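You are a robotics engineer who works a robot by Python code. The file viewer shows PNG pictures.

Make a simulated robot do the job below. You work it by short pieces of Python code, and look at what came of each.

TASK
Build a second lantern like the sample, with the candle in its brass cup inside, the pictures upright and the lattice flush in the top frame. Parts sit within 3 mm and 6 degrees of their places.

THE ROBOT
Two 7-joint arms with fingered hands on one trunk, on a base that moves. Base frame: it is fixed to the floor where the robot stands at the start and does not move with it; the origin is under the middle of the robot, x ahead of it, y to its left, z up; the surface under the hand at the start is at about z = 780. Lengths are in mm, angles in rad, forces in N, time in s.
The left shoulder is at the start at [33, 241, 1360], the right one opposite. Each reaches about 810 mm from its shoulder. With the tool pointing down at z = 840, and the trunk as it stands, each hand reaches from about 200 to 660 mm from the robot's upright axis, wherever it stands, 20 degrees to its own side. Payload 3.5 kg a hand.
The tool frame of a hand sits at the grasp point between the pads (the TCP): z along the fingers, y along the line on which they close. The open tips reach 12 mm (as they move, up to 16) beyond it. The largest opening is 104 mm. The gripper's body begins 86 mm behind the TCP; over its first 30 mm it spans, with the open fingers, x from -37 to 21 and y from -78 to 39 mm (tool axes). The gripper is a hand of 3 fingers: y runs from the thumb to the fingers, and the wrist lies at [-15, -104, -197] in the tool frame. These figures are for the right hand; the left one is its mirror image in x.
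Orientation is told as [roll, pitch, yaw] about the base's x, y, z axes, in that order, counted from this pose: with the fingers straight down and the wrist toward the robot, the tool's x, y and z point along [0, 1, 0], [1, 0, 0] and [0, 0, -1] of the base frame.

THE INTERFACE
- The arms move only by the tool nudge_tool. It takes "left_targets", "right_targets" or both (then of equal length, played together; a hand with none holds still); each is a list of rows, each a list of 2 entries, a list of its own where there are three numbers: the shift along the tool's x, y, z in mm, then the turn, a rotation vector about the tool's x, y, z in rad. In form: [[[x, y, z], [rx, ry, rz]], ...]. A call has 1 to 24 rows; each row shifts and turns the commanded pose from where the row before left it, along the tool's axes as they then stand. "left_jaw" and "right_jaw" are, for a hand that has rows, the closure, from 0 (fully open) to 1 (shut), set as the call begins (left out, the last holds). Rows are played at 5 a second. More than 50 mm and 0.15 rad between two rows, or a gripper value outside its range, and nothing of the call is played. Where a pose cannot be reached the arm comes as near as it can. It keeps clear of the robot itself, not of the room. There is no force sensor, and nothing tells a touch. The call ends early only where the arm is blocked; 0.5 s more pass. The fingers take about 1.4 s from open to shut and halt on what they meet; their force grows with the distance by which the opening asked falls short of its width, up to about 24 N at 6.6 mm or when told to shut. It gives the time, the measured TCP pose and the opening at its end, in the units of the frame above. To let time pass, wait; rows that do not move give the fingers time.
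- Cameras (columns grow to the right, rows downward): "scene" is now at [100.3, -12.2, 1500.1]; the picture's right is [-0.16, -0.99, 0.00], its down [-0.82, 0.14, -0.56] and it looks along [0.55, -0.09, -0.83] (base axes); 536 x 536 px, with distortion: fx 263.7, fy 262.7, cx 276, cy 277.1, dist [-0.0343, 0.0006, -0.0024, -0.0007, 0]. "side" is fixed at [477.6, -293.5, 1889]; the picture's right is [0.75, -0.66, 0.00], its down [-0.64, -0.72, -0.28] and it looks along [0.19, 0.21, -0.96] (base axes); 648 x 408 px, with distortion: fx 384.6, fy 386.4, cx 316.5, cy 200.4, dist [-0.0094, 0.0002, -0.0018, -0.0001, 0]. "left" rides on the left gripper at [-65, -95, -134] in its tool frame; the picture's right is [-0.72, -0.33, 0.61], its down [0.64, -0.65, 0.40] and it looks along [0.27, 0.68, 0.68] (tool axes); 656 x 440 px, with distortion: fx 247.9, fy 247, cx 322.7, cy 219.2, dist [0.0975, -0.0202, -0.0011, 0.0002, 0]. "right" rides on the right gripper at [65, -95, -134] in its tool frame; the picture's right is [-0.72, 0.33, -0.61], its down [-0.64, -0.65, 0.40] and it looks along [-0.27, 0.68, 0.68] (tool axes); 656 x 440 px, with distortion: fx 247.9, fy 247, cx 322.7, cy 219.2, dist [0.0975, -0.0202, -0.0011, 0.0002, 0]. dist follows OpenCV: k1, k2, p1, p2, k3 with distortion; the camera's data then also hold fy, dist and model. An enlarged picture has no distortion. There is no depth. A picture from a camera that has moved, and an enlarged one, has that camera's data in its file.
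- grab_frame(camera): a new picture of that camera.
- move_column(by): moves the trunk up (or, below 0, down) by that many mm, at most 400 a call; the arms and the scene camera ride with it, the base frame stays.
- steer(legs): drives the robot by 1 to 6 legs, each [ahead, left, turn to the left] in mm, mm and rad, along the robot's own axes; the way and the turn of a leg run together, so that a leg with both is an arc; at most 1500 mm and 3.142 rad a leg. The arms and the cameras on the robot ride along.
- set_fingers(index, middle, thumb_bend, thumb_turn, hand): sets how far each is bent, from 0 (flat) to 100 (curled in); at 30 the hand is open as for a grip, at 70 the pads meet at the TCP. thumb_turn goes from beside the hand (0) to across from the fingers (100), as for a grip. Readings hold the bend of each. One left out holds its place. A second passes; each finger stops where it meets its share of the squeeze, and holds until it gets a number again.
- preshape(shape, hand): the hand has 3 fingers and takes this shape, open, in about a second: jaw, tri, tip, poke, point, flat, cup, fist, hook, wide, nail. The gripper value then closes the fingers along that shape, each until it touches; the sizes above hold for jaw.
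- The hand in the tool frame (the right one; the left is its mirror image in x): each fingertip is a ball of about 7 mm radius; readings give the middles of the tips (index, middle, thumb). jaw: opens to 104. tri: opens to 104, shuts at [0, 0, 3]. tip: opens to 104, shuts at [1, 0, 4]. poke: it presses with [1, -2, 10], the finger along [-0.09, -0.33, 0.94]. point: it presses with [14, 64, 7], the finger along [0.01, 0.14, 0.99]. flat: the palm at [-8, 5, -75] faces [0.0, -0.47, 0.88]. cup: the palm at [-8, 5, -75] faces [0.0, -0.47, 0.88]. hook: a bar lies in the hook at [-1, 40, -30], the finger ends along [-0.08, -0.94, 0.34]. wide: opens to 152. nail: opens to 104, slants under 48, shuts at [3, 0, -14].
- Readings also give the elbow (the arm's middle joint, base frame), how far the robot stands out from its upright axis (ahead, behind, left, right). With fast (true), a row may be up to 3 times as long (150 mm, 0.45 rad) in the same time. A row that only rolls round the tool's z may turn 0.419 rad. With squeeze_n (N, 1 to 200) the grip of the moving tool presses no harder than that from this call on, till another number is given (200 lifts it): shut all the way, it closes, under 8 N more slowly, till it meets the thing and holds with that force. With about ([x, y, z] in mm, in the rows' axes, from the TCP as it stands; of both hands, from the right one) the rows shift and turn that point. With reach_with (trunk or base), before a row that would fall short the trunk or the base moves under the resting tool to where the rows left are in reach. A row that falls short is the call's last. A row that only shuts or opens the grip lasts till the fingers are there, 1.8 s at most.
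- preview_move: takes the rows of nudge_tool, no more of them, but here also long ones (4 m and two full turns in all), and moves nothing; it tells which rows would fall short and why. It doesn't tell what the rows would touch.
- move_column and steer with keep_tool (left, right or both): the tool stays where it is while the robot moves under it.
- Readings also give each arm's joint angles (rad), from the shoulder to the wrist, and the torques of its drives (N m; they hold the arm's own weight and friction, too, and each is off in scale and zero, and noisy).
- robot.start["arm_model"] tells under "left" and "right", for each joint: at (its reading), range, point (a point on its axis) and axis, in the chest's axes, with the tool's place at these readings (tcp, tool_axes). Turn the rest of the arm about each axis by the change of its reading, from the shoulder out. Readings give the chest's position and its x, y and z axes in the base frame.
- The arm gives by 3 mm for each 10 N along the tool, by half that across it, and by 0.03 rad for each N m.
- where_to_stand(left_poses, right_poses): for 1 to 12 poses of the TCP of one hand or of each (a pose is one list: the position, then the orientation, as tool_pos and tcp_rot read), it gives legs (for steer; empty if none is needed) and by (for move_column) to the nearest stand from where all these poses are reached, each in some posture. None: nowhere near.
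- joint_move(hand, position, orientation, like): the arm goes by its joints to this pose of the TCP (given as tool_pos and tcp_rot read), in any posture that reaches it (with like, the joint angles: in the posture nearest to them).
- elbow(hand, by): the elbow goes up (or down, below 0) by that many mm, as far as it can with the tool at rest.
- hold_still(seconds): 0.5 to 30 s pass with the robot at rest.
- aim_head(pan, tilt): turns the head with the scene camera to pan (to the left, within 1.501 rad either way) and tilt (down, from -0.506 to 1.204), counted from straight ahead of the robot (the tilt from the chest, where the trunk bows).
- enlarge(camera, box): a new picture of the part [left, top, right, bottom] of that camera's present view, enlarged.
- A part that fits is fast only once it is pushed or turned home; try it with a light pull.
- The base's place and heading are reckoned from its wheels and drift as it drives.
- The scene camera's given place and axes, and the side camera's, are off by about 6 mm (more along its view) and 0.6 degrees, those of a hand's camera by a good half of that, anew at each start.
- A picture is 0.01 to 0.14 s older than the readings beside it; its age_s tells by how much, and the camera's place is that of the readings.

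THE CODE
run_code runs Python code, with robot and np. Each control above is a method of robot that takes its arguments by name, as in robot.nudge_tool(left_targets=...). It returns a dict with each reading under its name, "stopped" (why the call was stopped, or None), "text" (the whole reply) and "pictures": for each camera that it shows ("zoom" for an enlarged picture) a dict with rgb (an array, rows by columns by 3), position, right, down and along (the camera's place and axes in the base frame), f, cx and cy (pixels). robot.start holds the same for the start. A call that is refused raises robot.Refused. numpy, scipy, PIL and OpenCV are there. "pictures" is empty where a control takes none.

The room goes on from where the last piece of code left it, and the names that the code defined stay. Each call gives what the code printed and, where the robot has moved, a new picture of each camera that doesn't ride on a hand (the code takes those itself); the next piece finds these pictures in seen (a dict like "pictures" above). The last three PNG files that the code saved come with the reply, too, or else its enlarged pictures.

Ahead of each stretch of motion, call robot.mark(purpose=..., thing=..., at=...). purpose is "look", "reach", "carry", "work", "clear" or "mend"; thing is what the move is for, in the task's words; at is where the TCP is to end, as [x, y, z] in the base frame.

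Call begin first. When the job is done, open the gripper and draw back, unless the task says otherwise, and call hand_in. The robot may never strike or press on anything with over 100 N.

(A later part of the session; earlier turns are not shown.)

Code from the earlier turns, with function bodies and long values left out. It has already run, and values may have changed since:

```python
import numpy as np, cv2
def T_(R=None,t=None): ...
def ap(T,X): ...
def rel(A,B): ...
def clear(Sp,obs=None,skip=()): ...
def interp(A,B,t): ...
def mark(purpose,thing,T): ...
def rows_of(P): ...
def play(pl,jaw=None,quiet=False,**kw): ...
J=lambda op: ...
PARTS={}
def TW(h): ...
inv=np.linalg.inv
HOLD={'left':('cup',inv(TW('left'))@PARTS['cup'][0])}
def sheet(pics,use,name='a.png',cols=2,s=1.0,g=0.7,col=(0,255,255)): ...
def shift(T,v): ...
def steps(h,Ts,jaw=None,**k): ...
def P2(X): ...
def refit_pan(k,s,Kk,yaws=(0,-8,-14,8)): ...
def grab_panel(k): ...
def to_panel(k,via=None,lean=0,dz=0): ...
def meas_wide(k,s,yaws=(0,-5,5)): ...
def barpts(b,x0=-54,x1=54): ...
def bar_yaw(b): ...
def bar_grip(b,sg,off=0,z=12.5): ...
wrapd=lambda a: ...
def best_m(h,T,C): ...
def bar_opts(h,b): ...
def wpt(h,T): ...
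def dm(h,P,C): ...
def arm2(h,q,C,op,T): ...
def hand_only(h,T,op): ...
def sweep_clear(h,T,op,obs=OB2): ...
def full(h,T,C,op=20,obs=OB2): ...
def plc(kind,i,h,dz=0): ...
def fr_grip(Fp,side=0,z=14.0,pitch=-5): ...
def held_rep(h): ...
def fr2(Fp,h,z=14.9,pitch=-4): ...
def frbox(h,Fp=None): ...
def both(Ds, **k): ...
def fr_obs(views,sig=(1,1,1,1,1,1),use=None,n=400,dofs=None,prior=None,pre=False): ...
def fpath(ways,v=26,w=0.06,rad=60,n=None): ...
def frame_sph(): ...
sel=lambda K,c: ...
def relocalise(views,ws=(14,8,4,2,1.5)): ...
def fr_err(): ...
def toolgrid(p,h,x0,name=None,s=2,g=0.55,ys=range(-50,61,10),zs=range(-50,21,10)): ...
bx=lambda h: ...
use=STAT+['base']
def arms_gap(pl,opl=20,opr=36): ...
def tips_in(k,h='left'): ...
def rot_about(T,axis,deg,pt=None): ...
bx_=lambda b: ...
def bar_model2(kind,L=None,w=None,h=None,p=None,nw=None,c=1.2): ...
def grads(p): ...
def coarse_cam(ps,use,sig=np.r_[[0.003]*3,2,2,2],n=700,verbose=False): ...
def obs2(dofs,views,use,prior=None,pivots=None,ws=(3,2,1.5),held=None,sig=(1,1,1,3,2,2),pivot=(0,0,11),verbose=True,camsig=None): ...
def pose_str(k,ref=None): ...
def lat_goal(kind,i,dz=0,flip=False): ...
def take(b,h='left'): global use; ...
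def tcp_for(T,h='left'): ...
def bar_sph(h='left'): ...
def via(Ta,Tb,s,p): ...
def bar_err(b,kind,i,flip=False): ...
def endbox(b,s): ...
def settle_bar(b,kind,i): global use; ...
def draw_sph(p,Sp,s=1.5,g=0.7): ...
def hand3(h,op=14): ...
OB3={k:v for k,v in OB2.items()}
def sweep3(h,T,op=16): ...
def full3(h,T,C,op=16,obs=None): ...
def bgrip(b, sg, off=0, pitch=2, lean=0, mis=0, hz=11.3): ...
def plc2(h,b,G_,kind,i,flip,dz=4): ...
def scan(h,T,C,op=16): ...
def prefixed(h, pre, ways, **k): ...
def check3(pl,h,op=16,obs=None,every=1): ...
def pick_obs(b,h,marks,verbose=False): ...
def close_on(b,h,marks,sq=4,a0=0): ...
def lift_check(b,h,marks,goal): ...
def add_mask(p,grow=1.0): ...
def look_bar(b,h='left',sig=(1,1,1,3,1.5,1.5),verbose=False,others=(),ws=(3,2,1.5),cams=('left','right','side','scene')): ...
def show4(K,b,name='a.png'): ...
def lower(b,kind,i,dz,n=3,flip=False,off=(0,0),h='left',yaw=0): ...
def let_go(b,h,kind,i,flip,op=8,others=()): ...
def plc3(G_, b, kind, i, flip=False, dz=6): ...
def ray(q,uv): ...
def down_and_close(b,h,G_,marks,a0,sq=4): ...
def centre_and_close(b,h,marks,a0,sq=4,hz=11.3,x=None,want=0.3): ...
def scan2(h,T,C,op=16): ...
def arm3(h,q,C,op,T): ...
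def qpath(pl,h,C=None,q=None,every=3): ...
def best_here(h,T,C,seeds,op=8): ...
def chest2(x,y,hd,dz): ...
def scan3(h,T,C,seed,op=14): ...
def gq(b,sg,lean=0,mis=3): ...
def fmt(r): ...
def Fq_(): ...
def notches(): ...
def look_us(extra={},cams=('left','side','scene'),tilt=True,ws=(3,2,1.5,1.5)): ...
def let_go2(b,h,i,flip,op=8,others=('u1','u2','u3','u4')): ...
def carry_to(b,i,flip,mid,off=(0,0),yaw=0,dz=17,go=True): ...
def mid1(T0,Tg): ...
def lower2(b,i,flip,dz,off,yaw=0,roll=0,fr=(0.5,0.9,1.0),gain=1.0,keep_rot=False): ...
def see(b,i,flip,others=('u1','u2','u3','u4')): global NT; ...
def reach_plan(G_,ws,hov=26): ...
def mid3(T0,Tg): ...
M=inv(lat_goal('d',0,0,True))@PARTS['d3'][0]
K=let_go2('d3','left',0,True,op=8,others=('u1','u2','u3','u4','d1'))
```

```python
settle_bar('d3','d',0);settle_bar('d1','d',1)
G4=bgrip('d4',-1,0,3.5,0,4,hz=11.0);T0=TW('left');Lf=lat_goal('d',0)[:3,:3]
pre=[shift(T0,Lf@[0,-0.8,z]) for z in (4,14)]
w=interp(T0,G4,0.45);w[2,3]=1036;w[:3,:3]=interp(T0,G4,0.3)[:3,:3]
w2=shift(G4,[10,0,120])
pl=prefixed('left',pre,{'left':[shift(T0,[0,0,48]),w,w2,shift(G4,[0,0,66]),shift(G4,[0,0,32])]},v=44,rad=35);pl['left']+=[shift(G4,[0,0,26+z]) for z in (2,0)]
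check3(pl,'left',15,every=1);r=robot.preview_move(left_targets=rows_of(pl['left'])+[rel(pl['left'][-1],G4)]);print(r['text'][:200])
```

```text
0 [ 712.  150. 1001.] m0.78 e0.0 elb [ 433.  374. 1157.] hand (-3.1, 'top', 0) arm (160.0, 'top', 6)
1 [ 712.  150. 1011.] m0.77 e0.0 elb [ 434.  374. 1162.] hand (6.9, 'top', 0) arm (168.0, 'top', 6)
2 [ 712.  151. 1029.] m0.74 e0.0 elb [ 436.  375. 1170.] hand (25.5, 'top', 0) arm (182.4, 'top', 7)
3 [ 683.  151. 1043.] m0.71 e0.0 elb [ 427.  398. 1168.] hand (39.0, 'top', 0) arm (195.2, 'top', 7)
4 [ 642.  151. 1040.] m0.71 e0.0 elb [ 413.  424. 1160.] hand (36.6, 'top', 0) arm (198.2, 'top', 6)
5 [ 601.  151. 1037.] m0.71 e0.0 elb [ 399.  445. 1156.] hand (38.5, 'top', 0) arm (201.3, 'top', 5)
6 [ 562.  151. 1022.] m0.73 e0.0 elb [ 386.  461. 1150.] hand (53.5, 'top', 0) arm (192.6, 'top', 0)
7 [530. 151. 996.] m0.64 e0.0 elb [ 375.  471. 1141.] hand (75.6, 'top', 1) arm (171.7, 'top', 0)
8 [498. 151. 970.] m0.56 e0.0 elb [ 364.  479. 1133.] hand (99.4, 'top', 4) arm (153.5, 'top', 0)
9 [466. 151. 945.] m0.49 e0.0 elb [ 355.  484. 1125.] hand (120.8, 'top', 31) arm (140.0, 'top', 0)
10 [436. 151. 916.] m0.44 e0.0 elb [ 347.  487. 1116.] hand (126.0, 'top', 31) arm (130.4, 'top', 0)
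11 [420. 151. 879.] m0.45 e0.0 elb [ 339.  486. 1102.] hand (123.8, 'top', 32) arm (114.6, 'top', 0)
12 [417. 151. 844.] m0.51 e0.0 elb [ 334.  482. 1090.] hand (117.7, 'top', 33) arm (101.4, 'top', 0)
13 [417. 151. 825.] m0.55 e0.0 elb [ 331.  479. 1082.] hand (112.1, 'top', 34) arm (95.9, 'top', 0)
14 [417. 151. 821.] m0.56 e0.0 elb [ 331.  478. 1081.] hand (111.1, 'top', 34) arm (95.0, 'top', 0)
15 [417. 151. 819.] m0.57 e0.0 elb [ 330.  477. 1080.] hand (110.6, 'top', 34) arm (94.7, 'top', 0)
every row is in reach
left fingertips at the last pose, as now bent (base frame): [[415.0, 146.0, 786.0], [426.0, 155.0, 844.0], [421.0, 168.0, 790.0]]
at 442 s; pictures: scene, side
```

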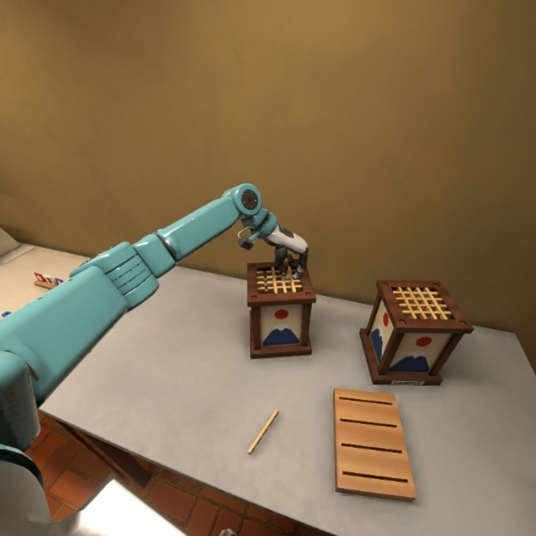

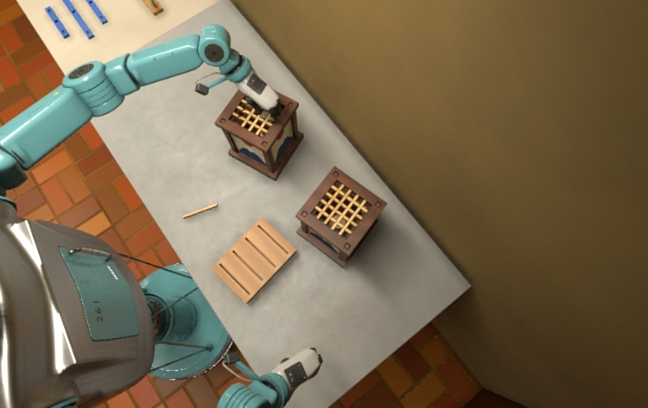

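```python
P=pl['left'];play({'left':P[:4]})
mark('reach','lattice bar',G4);play({'left':P[3:]},jaw={'left':J(15)},squeeze_n=13)
K=pick_obs('d4','left',['frame','base','rack']);print(pose_str('d4'));show4(K,'d4')
K2=look_us({'d2':'xyzabc','d1':'xyzabc','d3':'xyzabc'},tilt=False,cams=('side','scene'))
for b,i,fl in (('d3',0,True),('d1',1,False),('d2',2,True)): bar_err(b,'d',i,fl);settle_bar(b,'d',i)
NT=notches();sheet(sel(K2,'side')[:1]+sel(K2,'scene')[:1],use,'b.png')
```

```text
left at [ 710.85  151.46 1028.07] [ -0.41  -2.19 -68.21] err [-0.89  0.65 -1.07] [-0.12  0.03  0.17] open 5.7 elb [429.3, 383.5, 1176.0]
left at [417.25 150.13 818.48] [   0.4     3.66 -106.6 ] err [ 0.44 -0.7  -0.73] [ 0.03 -0.43  0.06] open 11.8 elb [326.3, 479.9, 1077.3]
TW [416.13 149.53 818.19] TR [417.25 150.13 818.48] tips [[-0.7, -16.0, 32.9], [-0.8, 14.0, 36.9]] closed [[0.6, -11.3, 34.9], [-0.8, 9.1, 37.0]] [63.0, 93.0, 65.0, 100.0] 11.8
d4 at [416.92 151.46 778.94] rpy [  0.     0.   -20.76]
d3 vs slot: bottom centre [-0.44 -0.24  0.15] rpy [-0.06  0.1   0.  ] ends [[-54.03, -0.24, 0.24], [53.16, -0.24, 0.05]]
d1 vs slot: bottom centre [0.25 0.19 0.19] rpy [-0.54 -0.16 -0.04] ends [[-53.34, 0.22, 0.04], [53.85, 0.15, 0.34]]
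d2 vs slot: bottom centre [-0.34  0.08  0.34] rpy [ 1.56  0.21 -0.03] ends [[-53.94, 0.11, 0.54], [53.25, 0.06, 0.14]]
upper slot 0 dx [0.37 0.48 0.37 0.44] dy [0.56 0.57 0.55 0.55]
upper slot 1 dx [0.36 0.48 0.31 0.61] dy [0.56 0.57 0.55 0.55]
upper slot 2 dx [0.35 0.49 0.25 0.77] dy [0.56 0.57 0.55 0.55]
upper slot 3 dx [0.34 0.49 0.19 0.94] dy [0.56 0.57 0.55 0.55]
at 446 s; pictures: scene, side, a.png, b.png
```

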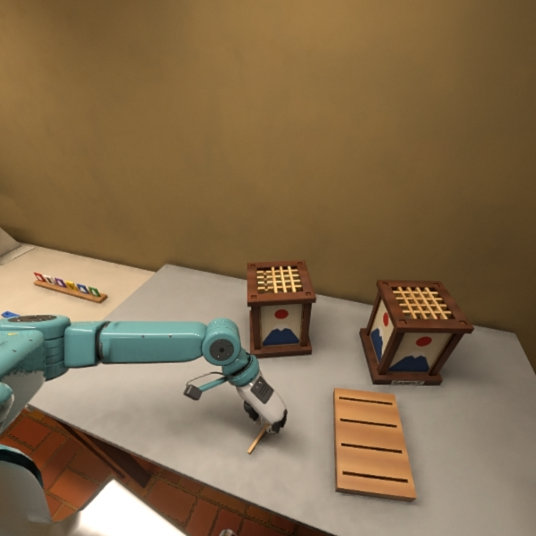

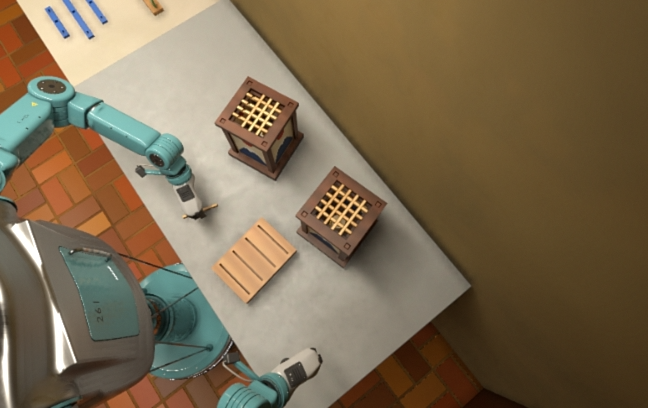

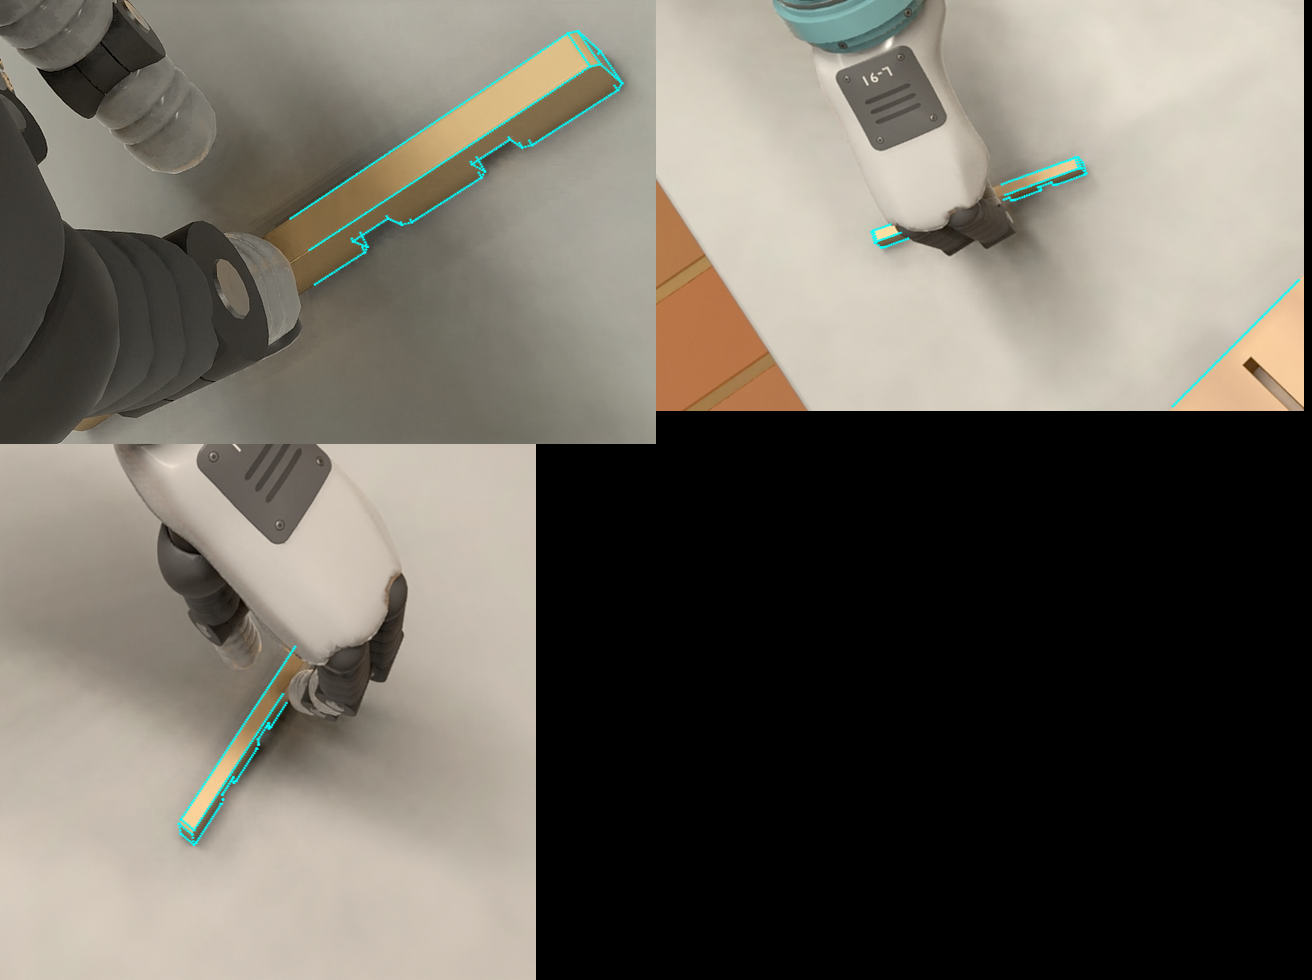

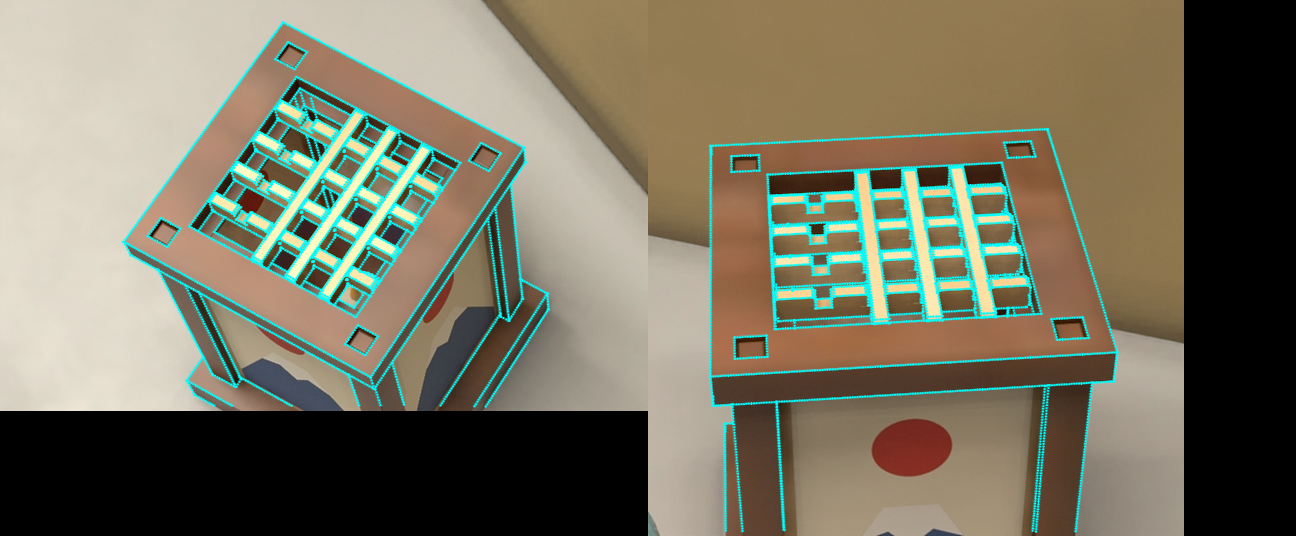

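```python
G4=bgrip('d4',-1,0,3.5,0,4,hz=11.0)@T_(None,[0,0.3,0])
K,ok=down_and_close('d4','left',G4,['frame','base','rack'],a0=4);print(ok)
if ok: K=lift_check('d4','left',['frame','base','rack'],lat_goal('d',3,5,False))
show4(K,'d4')
```

```text
left at [417.07 151.13 794.48] [  -0.23    3.31 -106.77] err [0.41 0.53 1.29] [-0.11  0.27  0.01] open 11.8 elb [322.4, 475.8, 1073.1]
TW [416.16 152.   793.15] TR [417.07 151.13 794.48] tips [[-1.6, -13.7, 8.0], [-1.7, 16.3, 11.7]] closed [[-0.3, -9.0, 9.9], [-1.7, 11.4, 11.9]] [63.0, 93.0, 65.0, 100.0] 11.8
offset toward the index -1.19, mean height 10.86
False
at 447 s; pictures: scene, side, a.png
```

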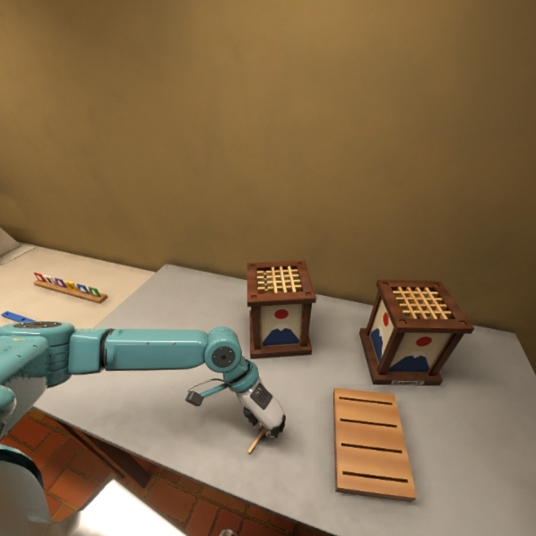

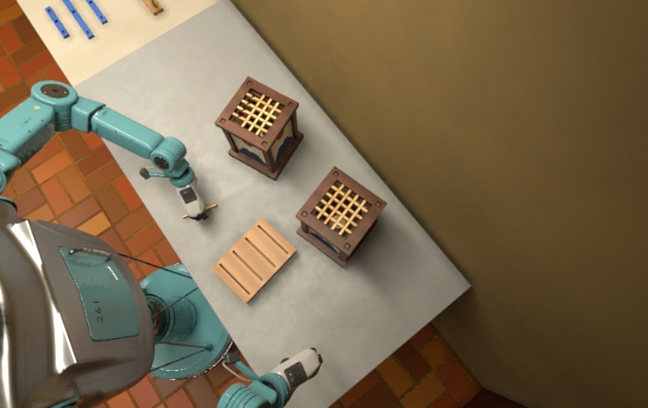

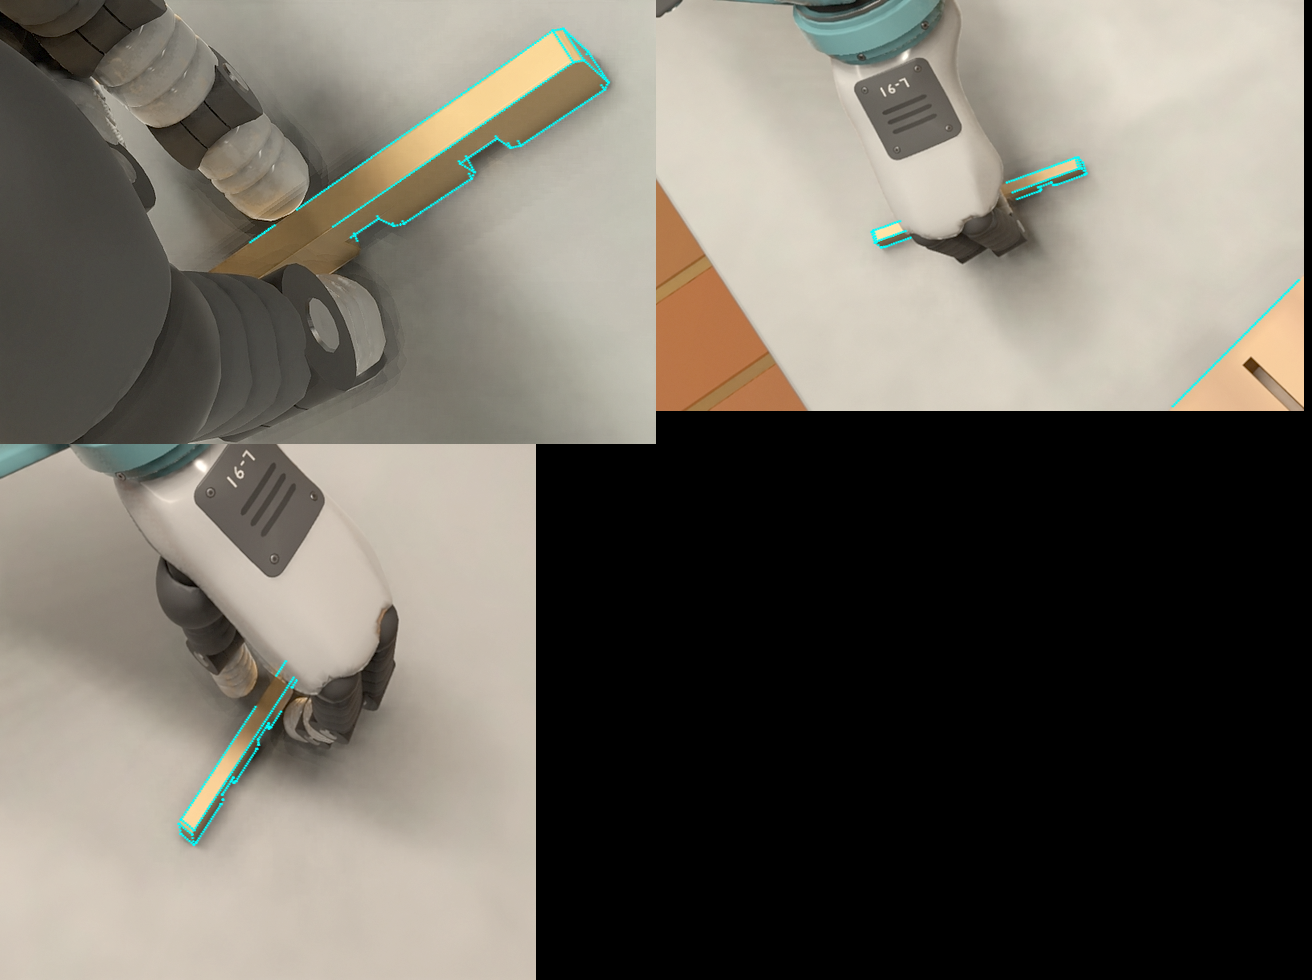

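```python
K,ok=centre_and_close('d4','left',['frame','base','rack'],a0=4,hz=10.9,x=-0.1,want=0.1);print(ok)
if ok: K=lift_check('d4','left',['frame','base','rack'],lat_goal('d',3,5,False))
show4(K,'d4')
```

```text
left at [417.25 150.22 792.98] [  -0.17    3.31 -106.65] err [ 0.7  -0.25 -0.21] [-0.03 -0.01  0.02] open 16.1 elb [322.9, 474.8, 1073.9]
TW [416.62 151.09 792.16] TR [417.25 150.22 792.98] tips [[-0.1, -14.0, 8.3], [-1.0, 15.6, 10.8]] closed [[0.5, -9.7, 8.9], [-1.0, 10.7, 10.9]] [64.0, 93.0, 64.0, 100.0] 16.1
offset toward the index -0.50, mean height 9.87
left opening 0.0 tips [[-0.6, 6.8, 4.9], [7.6, -3.6, -50.3], [0.1, -8.8, 2.5]] bend [67.0, 95.0, 70.0, 100.0] t 449.2
d4 at [-0.19  1.12  0.81] rpy [7.08 0.24 0.43] [[-0.1, -7.0, 8.8], [-0.4, 8.7, 10.2]]
True
left at [417.67 151.12 805.78] [  -0.23    3.37 -106.65] err [ 0.93 -0.    0.89] [-0.07  0.01  0.01] open 0.0 elb [324.1, 477.8, 1077.9]
d4 at [416.96 152.62 790.79] rpy [  6.51  -0.48 -20.65] [[-0.2, -7.2, 9.8], [-0.8, 8.5, 9.3]] change in hand [ 0.23  0.16 -1.07] [-0.53 -0.72 -0.18] 0.0
at 450 s; pictures: scene, side, a.png
```

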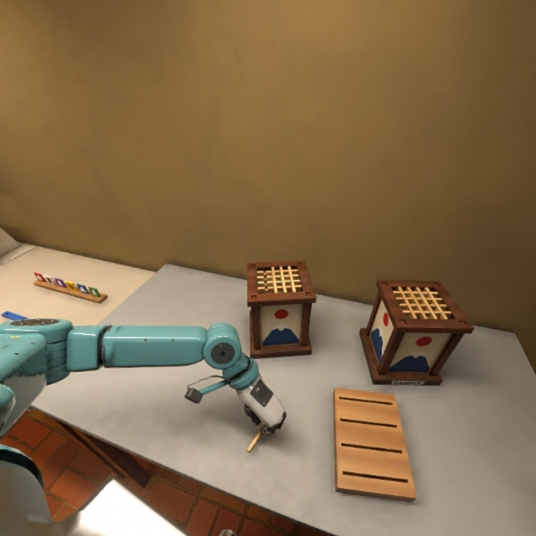

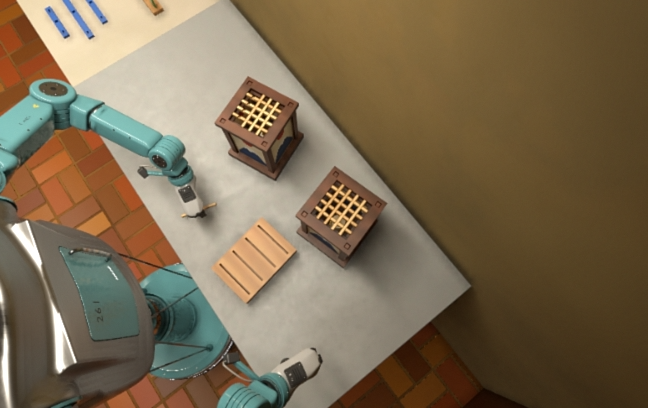

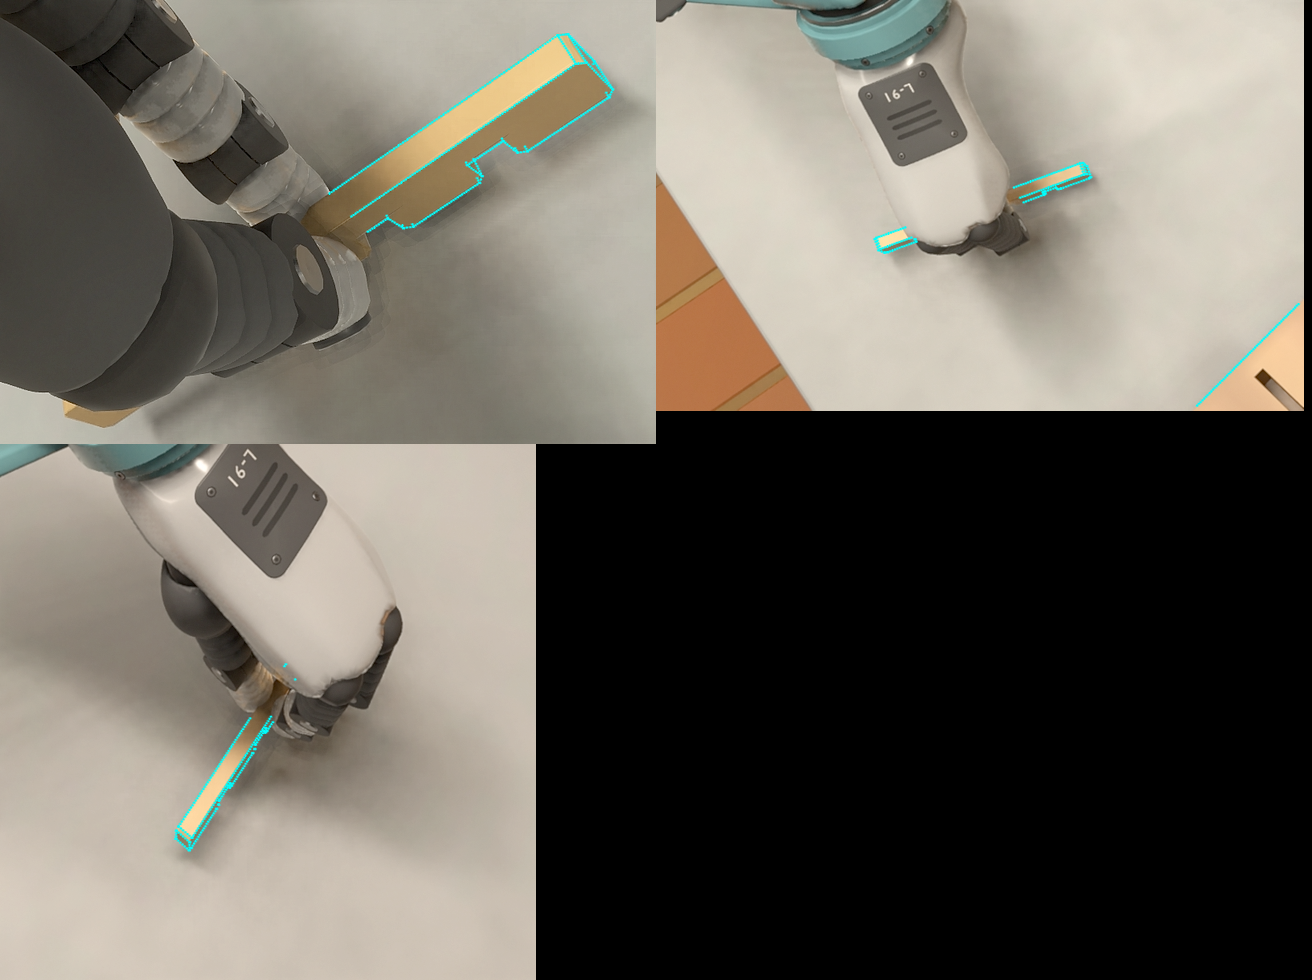

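```python
def mid4(T0,Tg):
    w=interp(T0,Tg,0.38);w[2,3]=1040;return [shift(T0,[8,2,90]),w]
pl,ok=carry_to('d4',3,False,mid4,off=(0.5,0.45))
Sp0=bar_sph('left');cl=[]
for T in pl['left'][1:-6]:
    Sp=Sp0.copy();Sp[:,:3]=ap(T,Sp[:,:3]);H=hand3('left',8);H[:,:3]=ap(T,H[:,:3]);cl.append(min(clear(Sp,skip=('table',))[0],clear(H,OB3)[0]))
print(np.round(cl))
if ok and min(cl)>15:
    play(pl);PARTS['d4'][0]=TW('left')@HOLD['left'][1]
    K=look_bar('d4','left',ws=(4,2,1.5),cams=('left','side','scene'));K=see('d4',3,False)
```

```text
124:rack 130:rack 146:rack 130:postNL 100:top 75:top 57:top 41:top 33:top 31:top 29:top 25:top 11:top 7:top 4:top 4:top
0 [418. 151. 822.] m0.56 e0.0 elb [ 333.  478. 1084.] hand (109.6, 'top', 34) arm (93.6, 'top', 0)
3 [445. 158. 926.] m0.45 e0.0 elb [ 347.  491. 1124.] hand (121.7, 'top', 31) arm (133.0, 'top', 0)
6 [ 508.  172. 1021.] m0.58 e0.0 elb [ 365.  489. 1158.] hand (94.1, 'top', 0) arm (200.8, 'top', 0)
9 [ 615.  197. 1036.] m0.70 e0.0 elb [ 388.  465. 1164.] hand (32.7, 'top', 0) arm (210.6, 'top', 0)
12 [ 690.  215. 1016.] m0.76 e0.0 elb [ 409.  432. 1161.] hand (12.3, 'top', 0) arm (189.2, 'top', 0)
15 [ 690.  215. 1009.] m0.77 e0.0 elb [ 408.  432. 1158.] hand (5.3, 'top', 0) arm (182.6, 'top', 0)
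every row is in reach
left fingertips at the last pose, as now bent (base frame): [[693.0, 217.0, 1005.0], [697.0, 233.0, 1063.0], [687.0, 232.0, 1005.0]] 17
[110. 116. 122. 122. 101.  76.  57.  41.  33.  31.]
left at [ 691.79  212.56 1008.75] [ -0.92  -2.87 -68.09] err [ 2.16 -2.01 -0.23] [ 0.26 -0.13 -0.03] open 0.0 elb [403.6, 437.3, 1158.6]
d4 vs slot: bottom centre [ 1.81 -1.24 17.22] rpy [ 0.29 -0.03 -0.03] ends [[-51.78, -1.21, 17.19], [55.41, -1.26, 17.24]]
[[-0.4, -7.2, 9.9], [-1.0, 8.5, 9.4]] [67.0, 98.0, 70.0, 100.0]
upper slot 0 dx [0.33 0.3  0.32 0.4 ] dy [0.46 0.46 0.52 0.47]
upper slot 1 dx [0.32 0.32 0.26 0.59] dy [0.46 0.46 0.52 0.47]
upper slot 2 dx [0.32 0.35 0.21 0.77] dy [0.46 0.46 0.52 0.47]
upper slot 3 dx [0.32 0.37 0.16 0.96] dy [0.46 0.46 0.52 0.47]
at 454 s; pictures: scene, side, a.png
```

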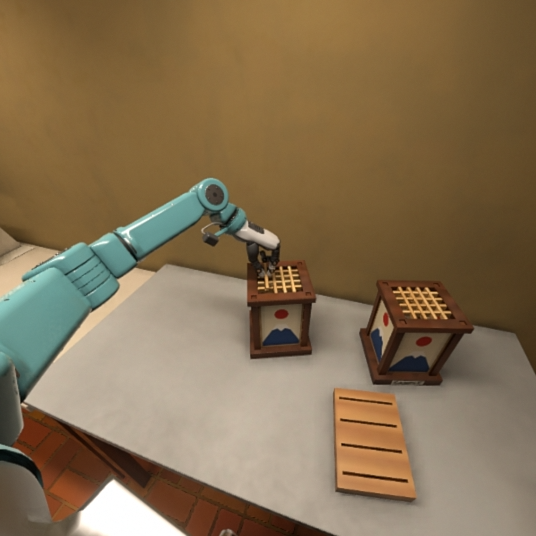

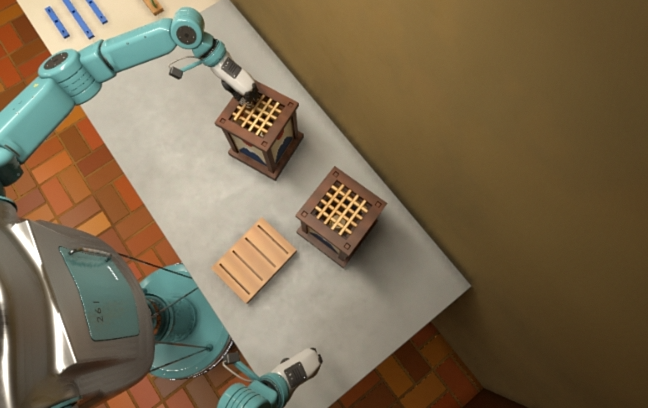

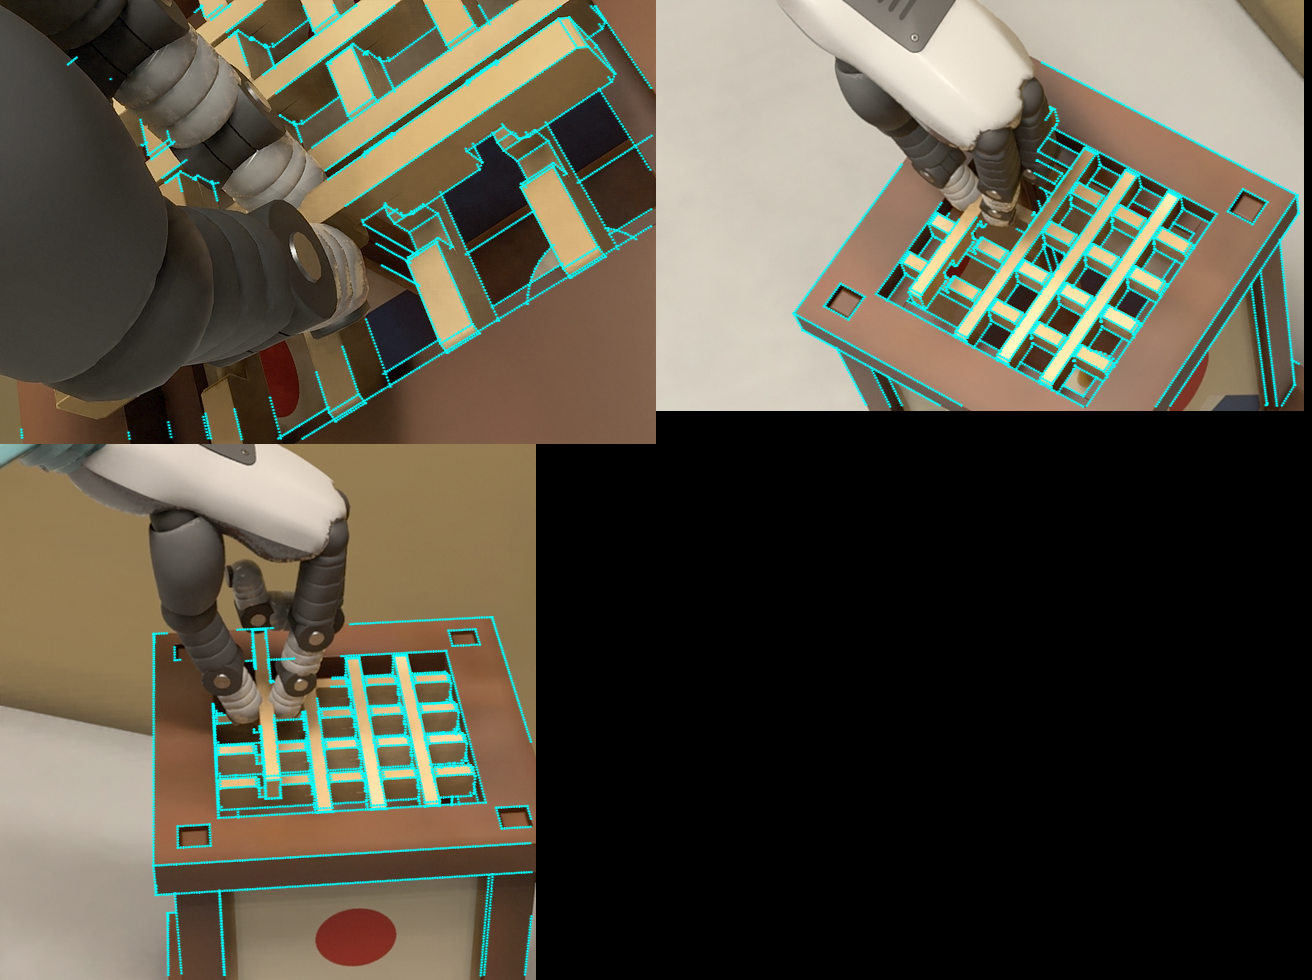

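```python
lower2('d4',3,False,13.3,(0.4,0.48),keep_rot=True,gain=0.85,fr=(0.35,0.75,0.95,1.0))
K=see('d4',3,False)
```

```text
left at [ 690.53  214.18 1004.85] [ -0.92  -2.87 -68.09] err [ 0.85  0.04 -0.51] [-0.08 -0.03  0.01] open 0.0 elb [405.4, 435.2, 1158.8]
d4 vs slot: bottom centre [ 0.66  0.1  14.09] rpy [ 0.28  0.04 -0.09] ends [[-52.94, 0.18, 14.13], [54.25, 0.01, 14.05]]
[[-0.4, -7.2, 9.9], [-1.0, 8.5, 9.4]] [67.0, 98.0, 70.0, 100.0]
upper slot 0 dx [0.35 0.35 0.35 0.42] dy [0.46 0.44 0.52 0.49]
upper slot 1 dx [0.34 0.36 0.3  0.61] dy [0.46 0.44 0.52 0.49]
upper slot 2 dx [0.33 0.37 0.25 0.8 ] dy [0.46 0.44 0.52 0.49]
upper slot 3 dx [0.32 0.38 0.2  0.99] dy [0.46 0.44 0.52 0.49]
at 455 s; pictures: scene, side, a.png
```

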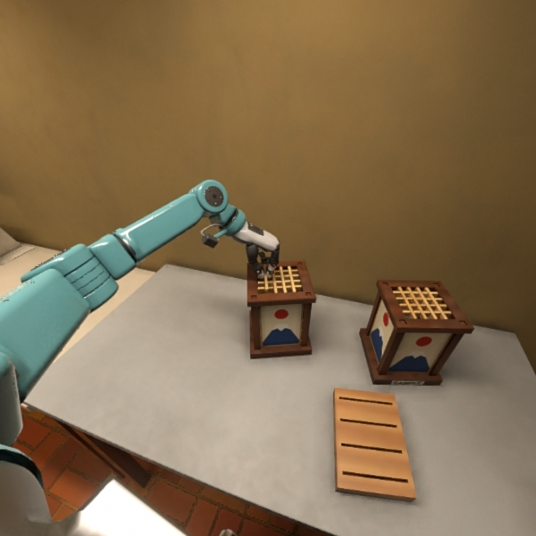

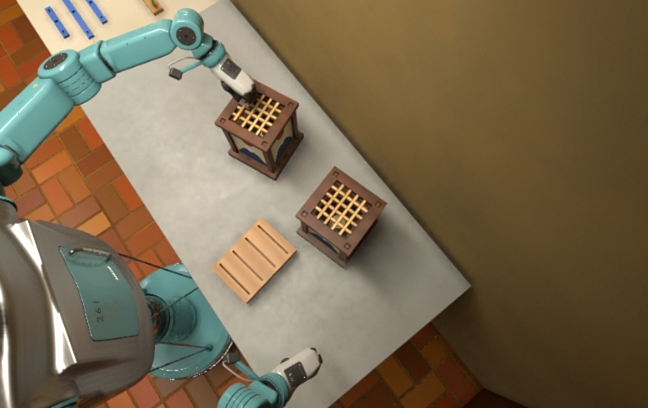

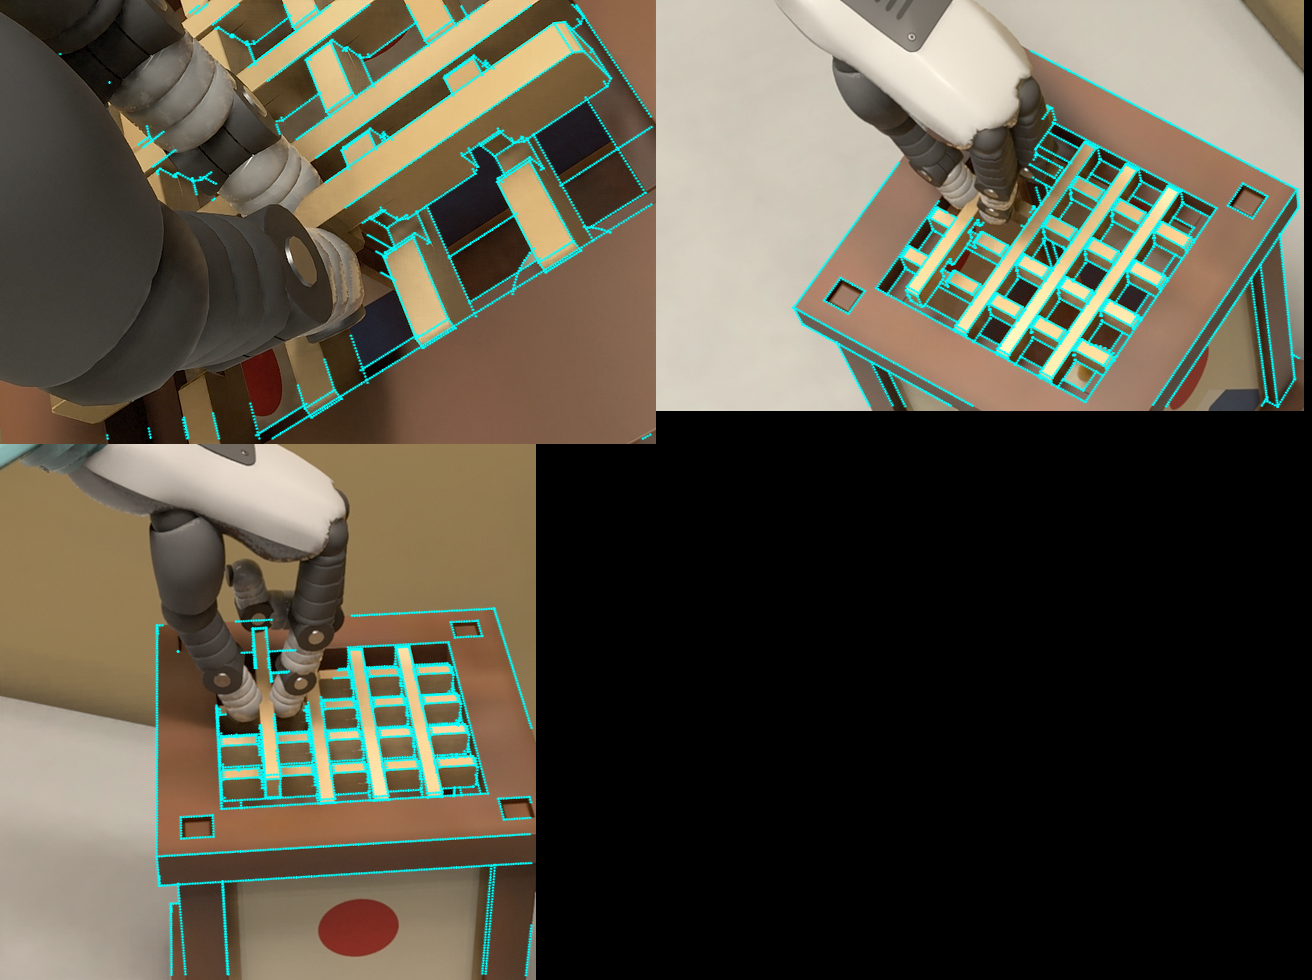

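```python
lower2('d4',3,False,6.8,(0.3,0.4),keep_rot=True,fr=(0.22,0.58,0.9,1.0))
K=see('d4',3,False)
```

```text
left at [689.84 214.7  998.85] [ -0.92  -2.93 -68.09] err [ 0.53  0.48 -0.04] [-0.12 -0.06  0.05] open 0.0 elb [400.3, 439.6, 1153.9]
d4 vs slot: bottom centre [1.26 0.82 7.14] rpy [ 0.37 -5.1   0.32] ends [[-52.12, 0.52, 2.38], [54.65, 1.12, 11.91]]
[[-0.4, -7.2, 9.8], [-0.9, 8.5, 9.4]] [67.0, 98.0, 70.0, 100.0]
upper slot 0 dx [-0.12  0.36  0.41  0.45] dy [0.38 0.42 0.12 0.5 ]
upper slot 1 dx [0.29 0.36 0.33 0.64] dy [0.38 0.42 0.12 0.5 ]
upper slot 2 dx [0.71 0.36 0.24 0.83] dy [0.37 0.42 0.12 0.49]
upper slot 3 dx [1.12 0.35 0.16 1.02] dy [0.37 0.42 0.12 0.49]
at 456 s; pictures: scene, side, a.png
```

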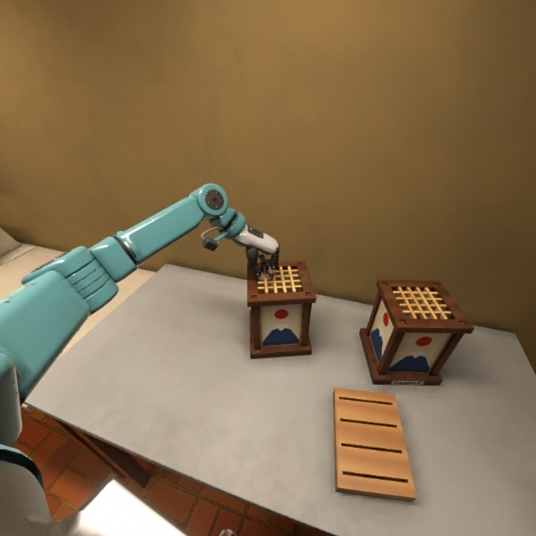

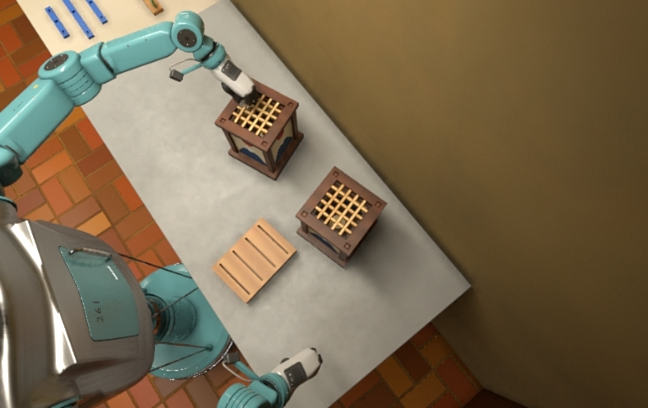

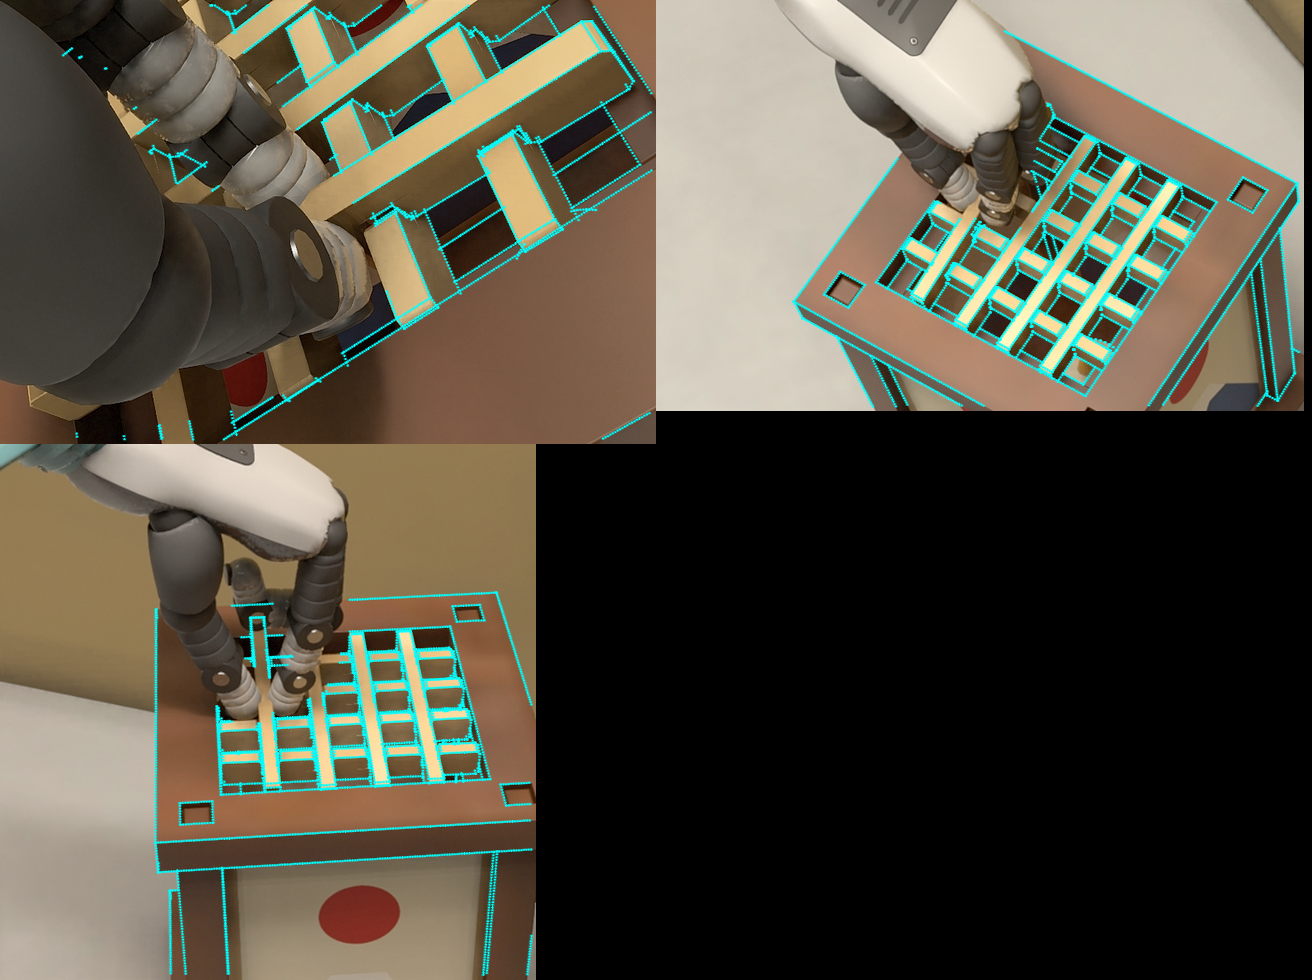

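```python
T0=TW('left');Lf=lat_goal('d',3)[:3,:3]
steps('left',[shift(T0,Lf@[-0.8,-0.25,0.6]),shift(T0,Lf@[-0.8,-0.25,0.6]),shift(T0,Lf@[-0.8,-0.25,0.3])])
K=look_bar('d4','left',sig=(0.7,0.7,1,2,4,1),cams=('left','side','scene'));K=see('d4',3,False)
```

```text
left at [688.14 214.93 998.25] [ -0.87  -2.87 -68.09] err [-0.57  0.69 -1.15] [-0.02 -0.08  0.02] open 0.0 elb [403.5, 439.8, 1154.3]
d4 vs slot: bottom centre [-0.18  0.46  6.43] rpy [ 0.64 -0.12 -0.65] ends [[-53.77, 1.07, 6.32], [53.41, -0.15, 6.54]]
[[-0.3, -8.3, 10.6], [0.0, 8.3, 10.7]] [66.0, 98.0, 70.0, 100.0]
upper slot 0 dx [-0.22  0.38  0.37  0.45] dy [0.39 0.43 0.12 0.38]
upper slot 1 dx [0.12 0.37 0.3  0.64] dy [0.38 0.43 0.12 0.38]
upper slot 2 dx [0.46 0.36 0.23 0.83] dy [0.38 0.43 0.12 0.38]
upper slot 3 dx [0.8  0.36 0.16 1.02] dy [0.38 0.43 0.12 0.38]
at 456 s; pictures: scene, side, a.png
```

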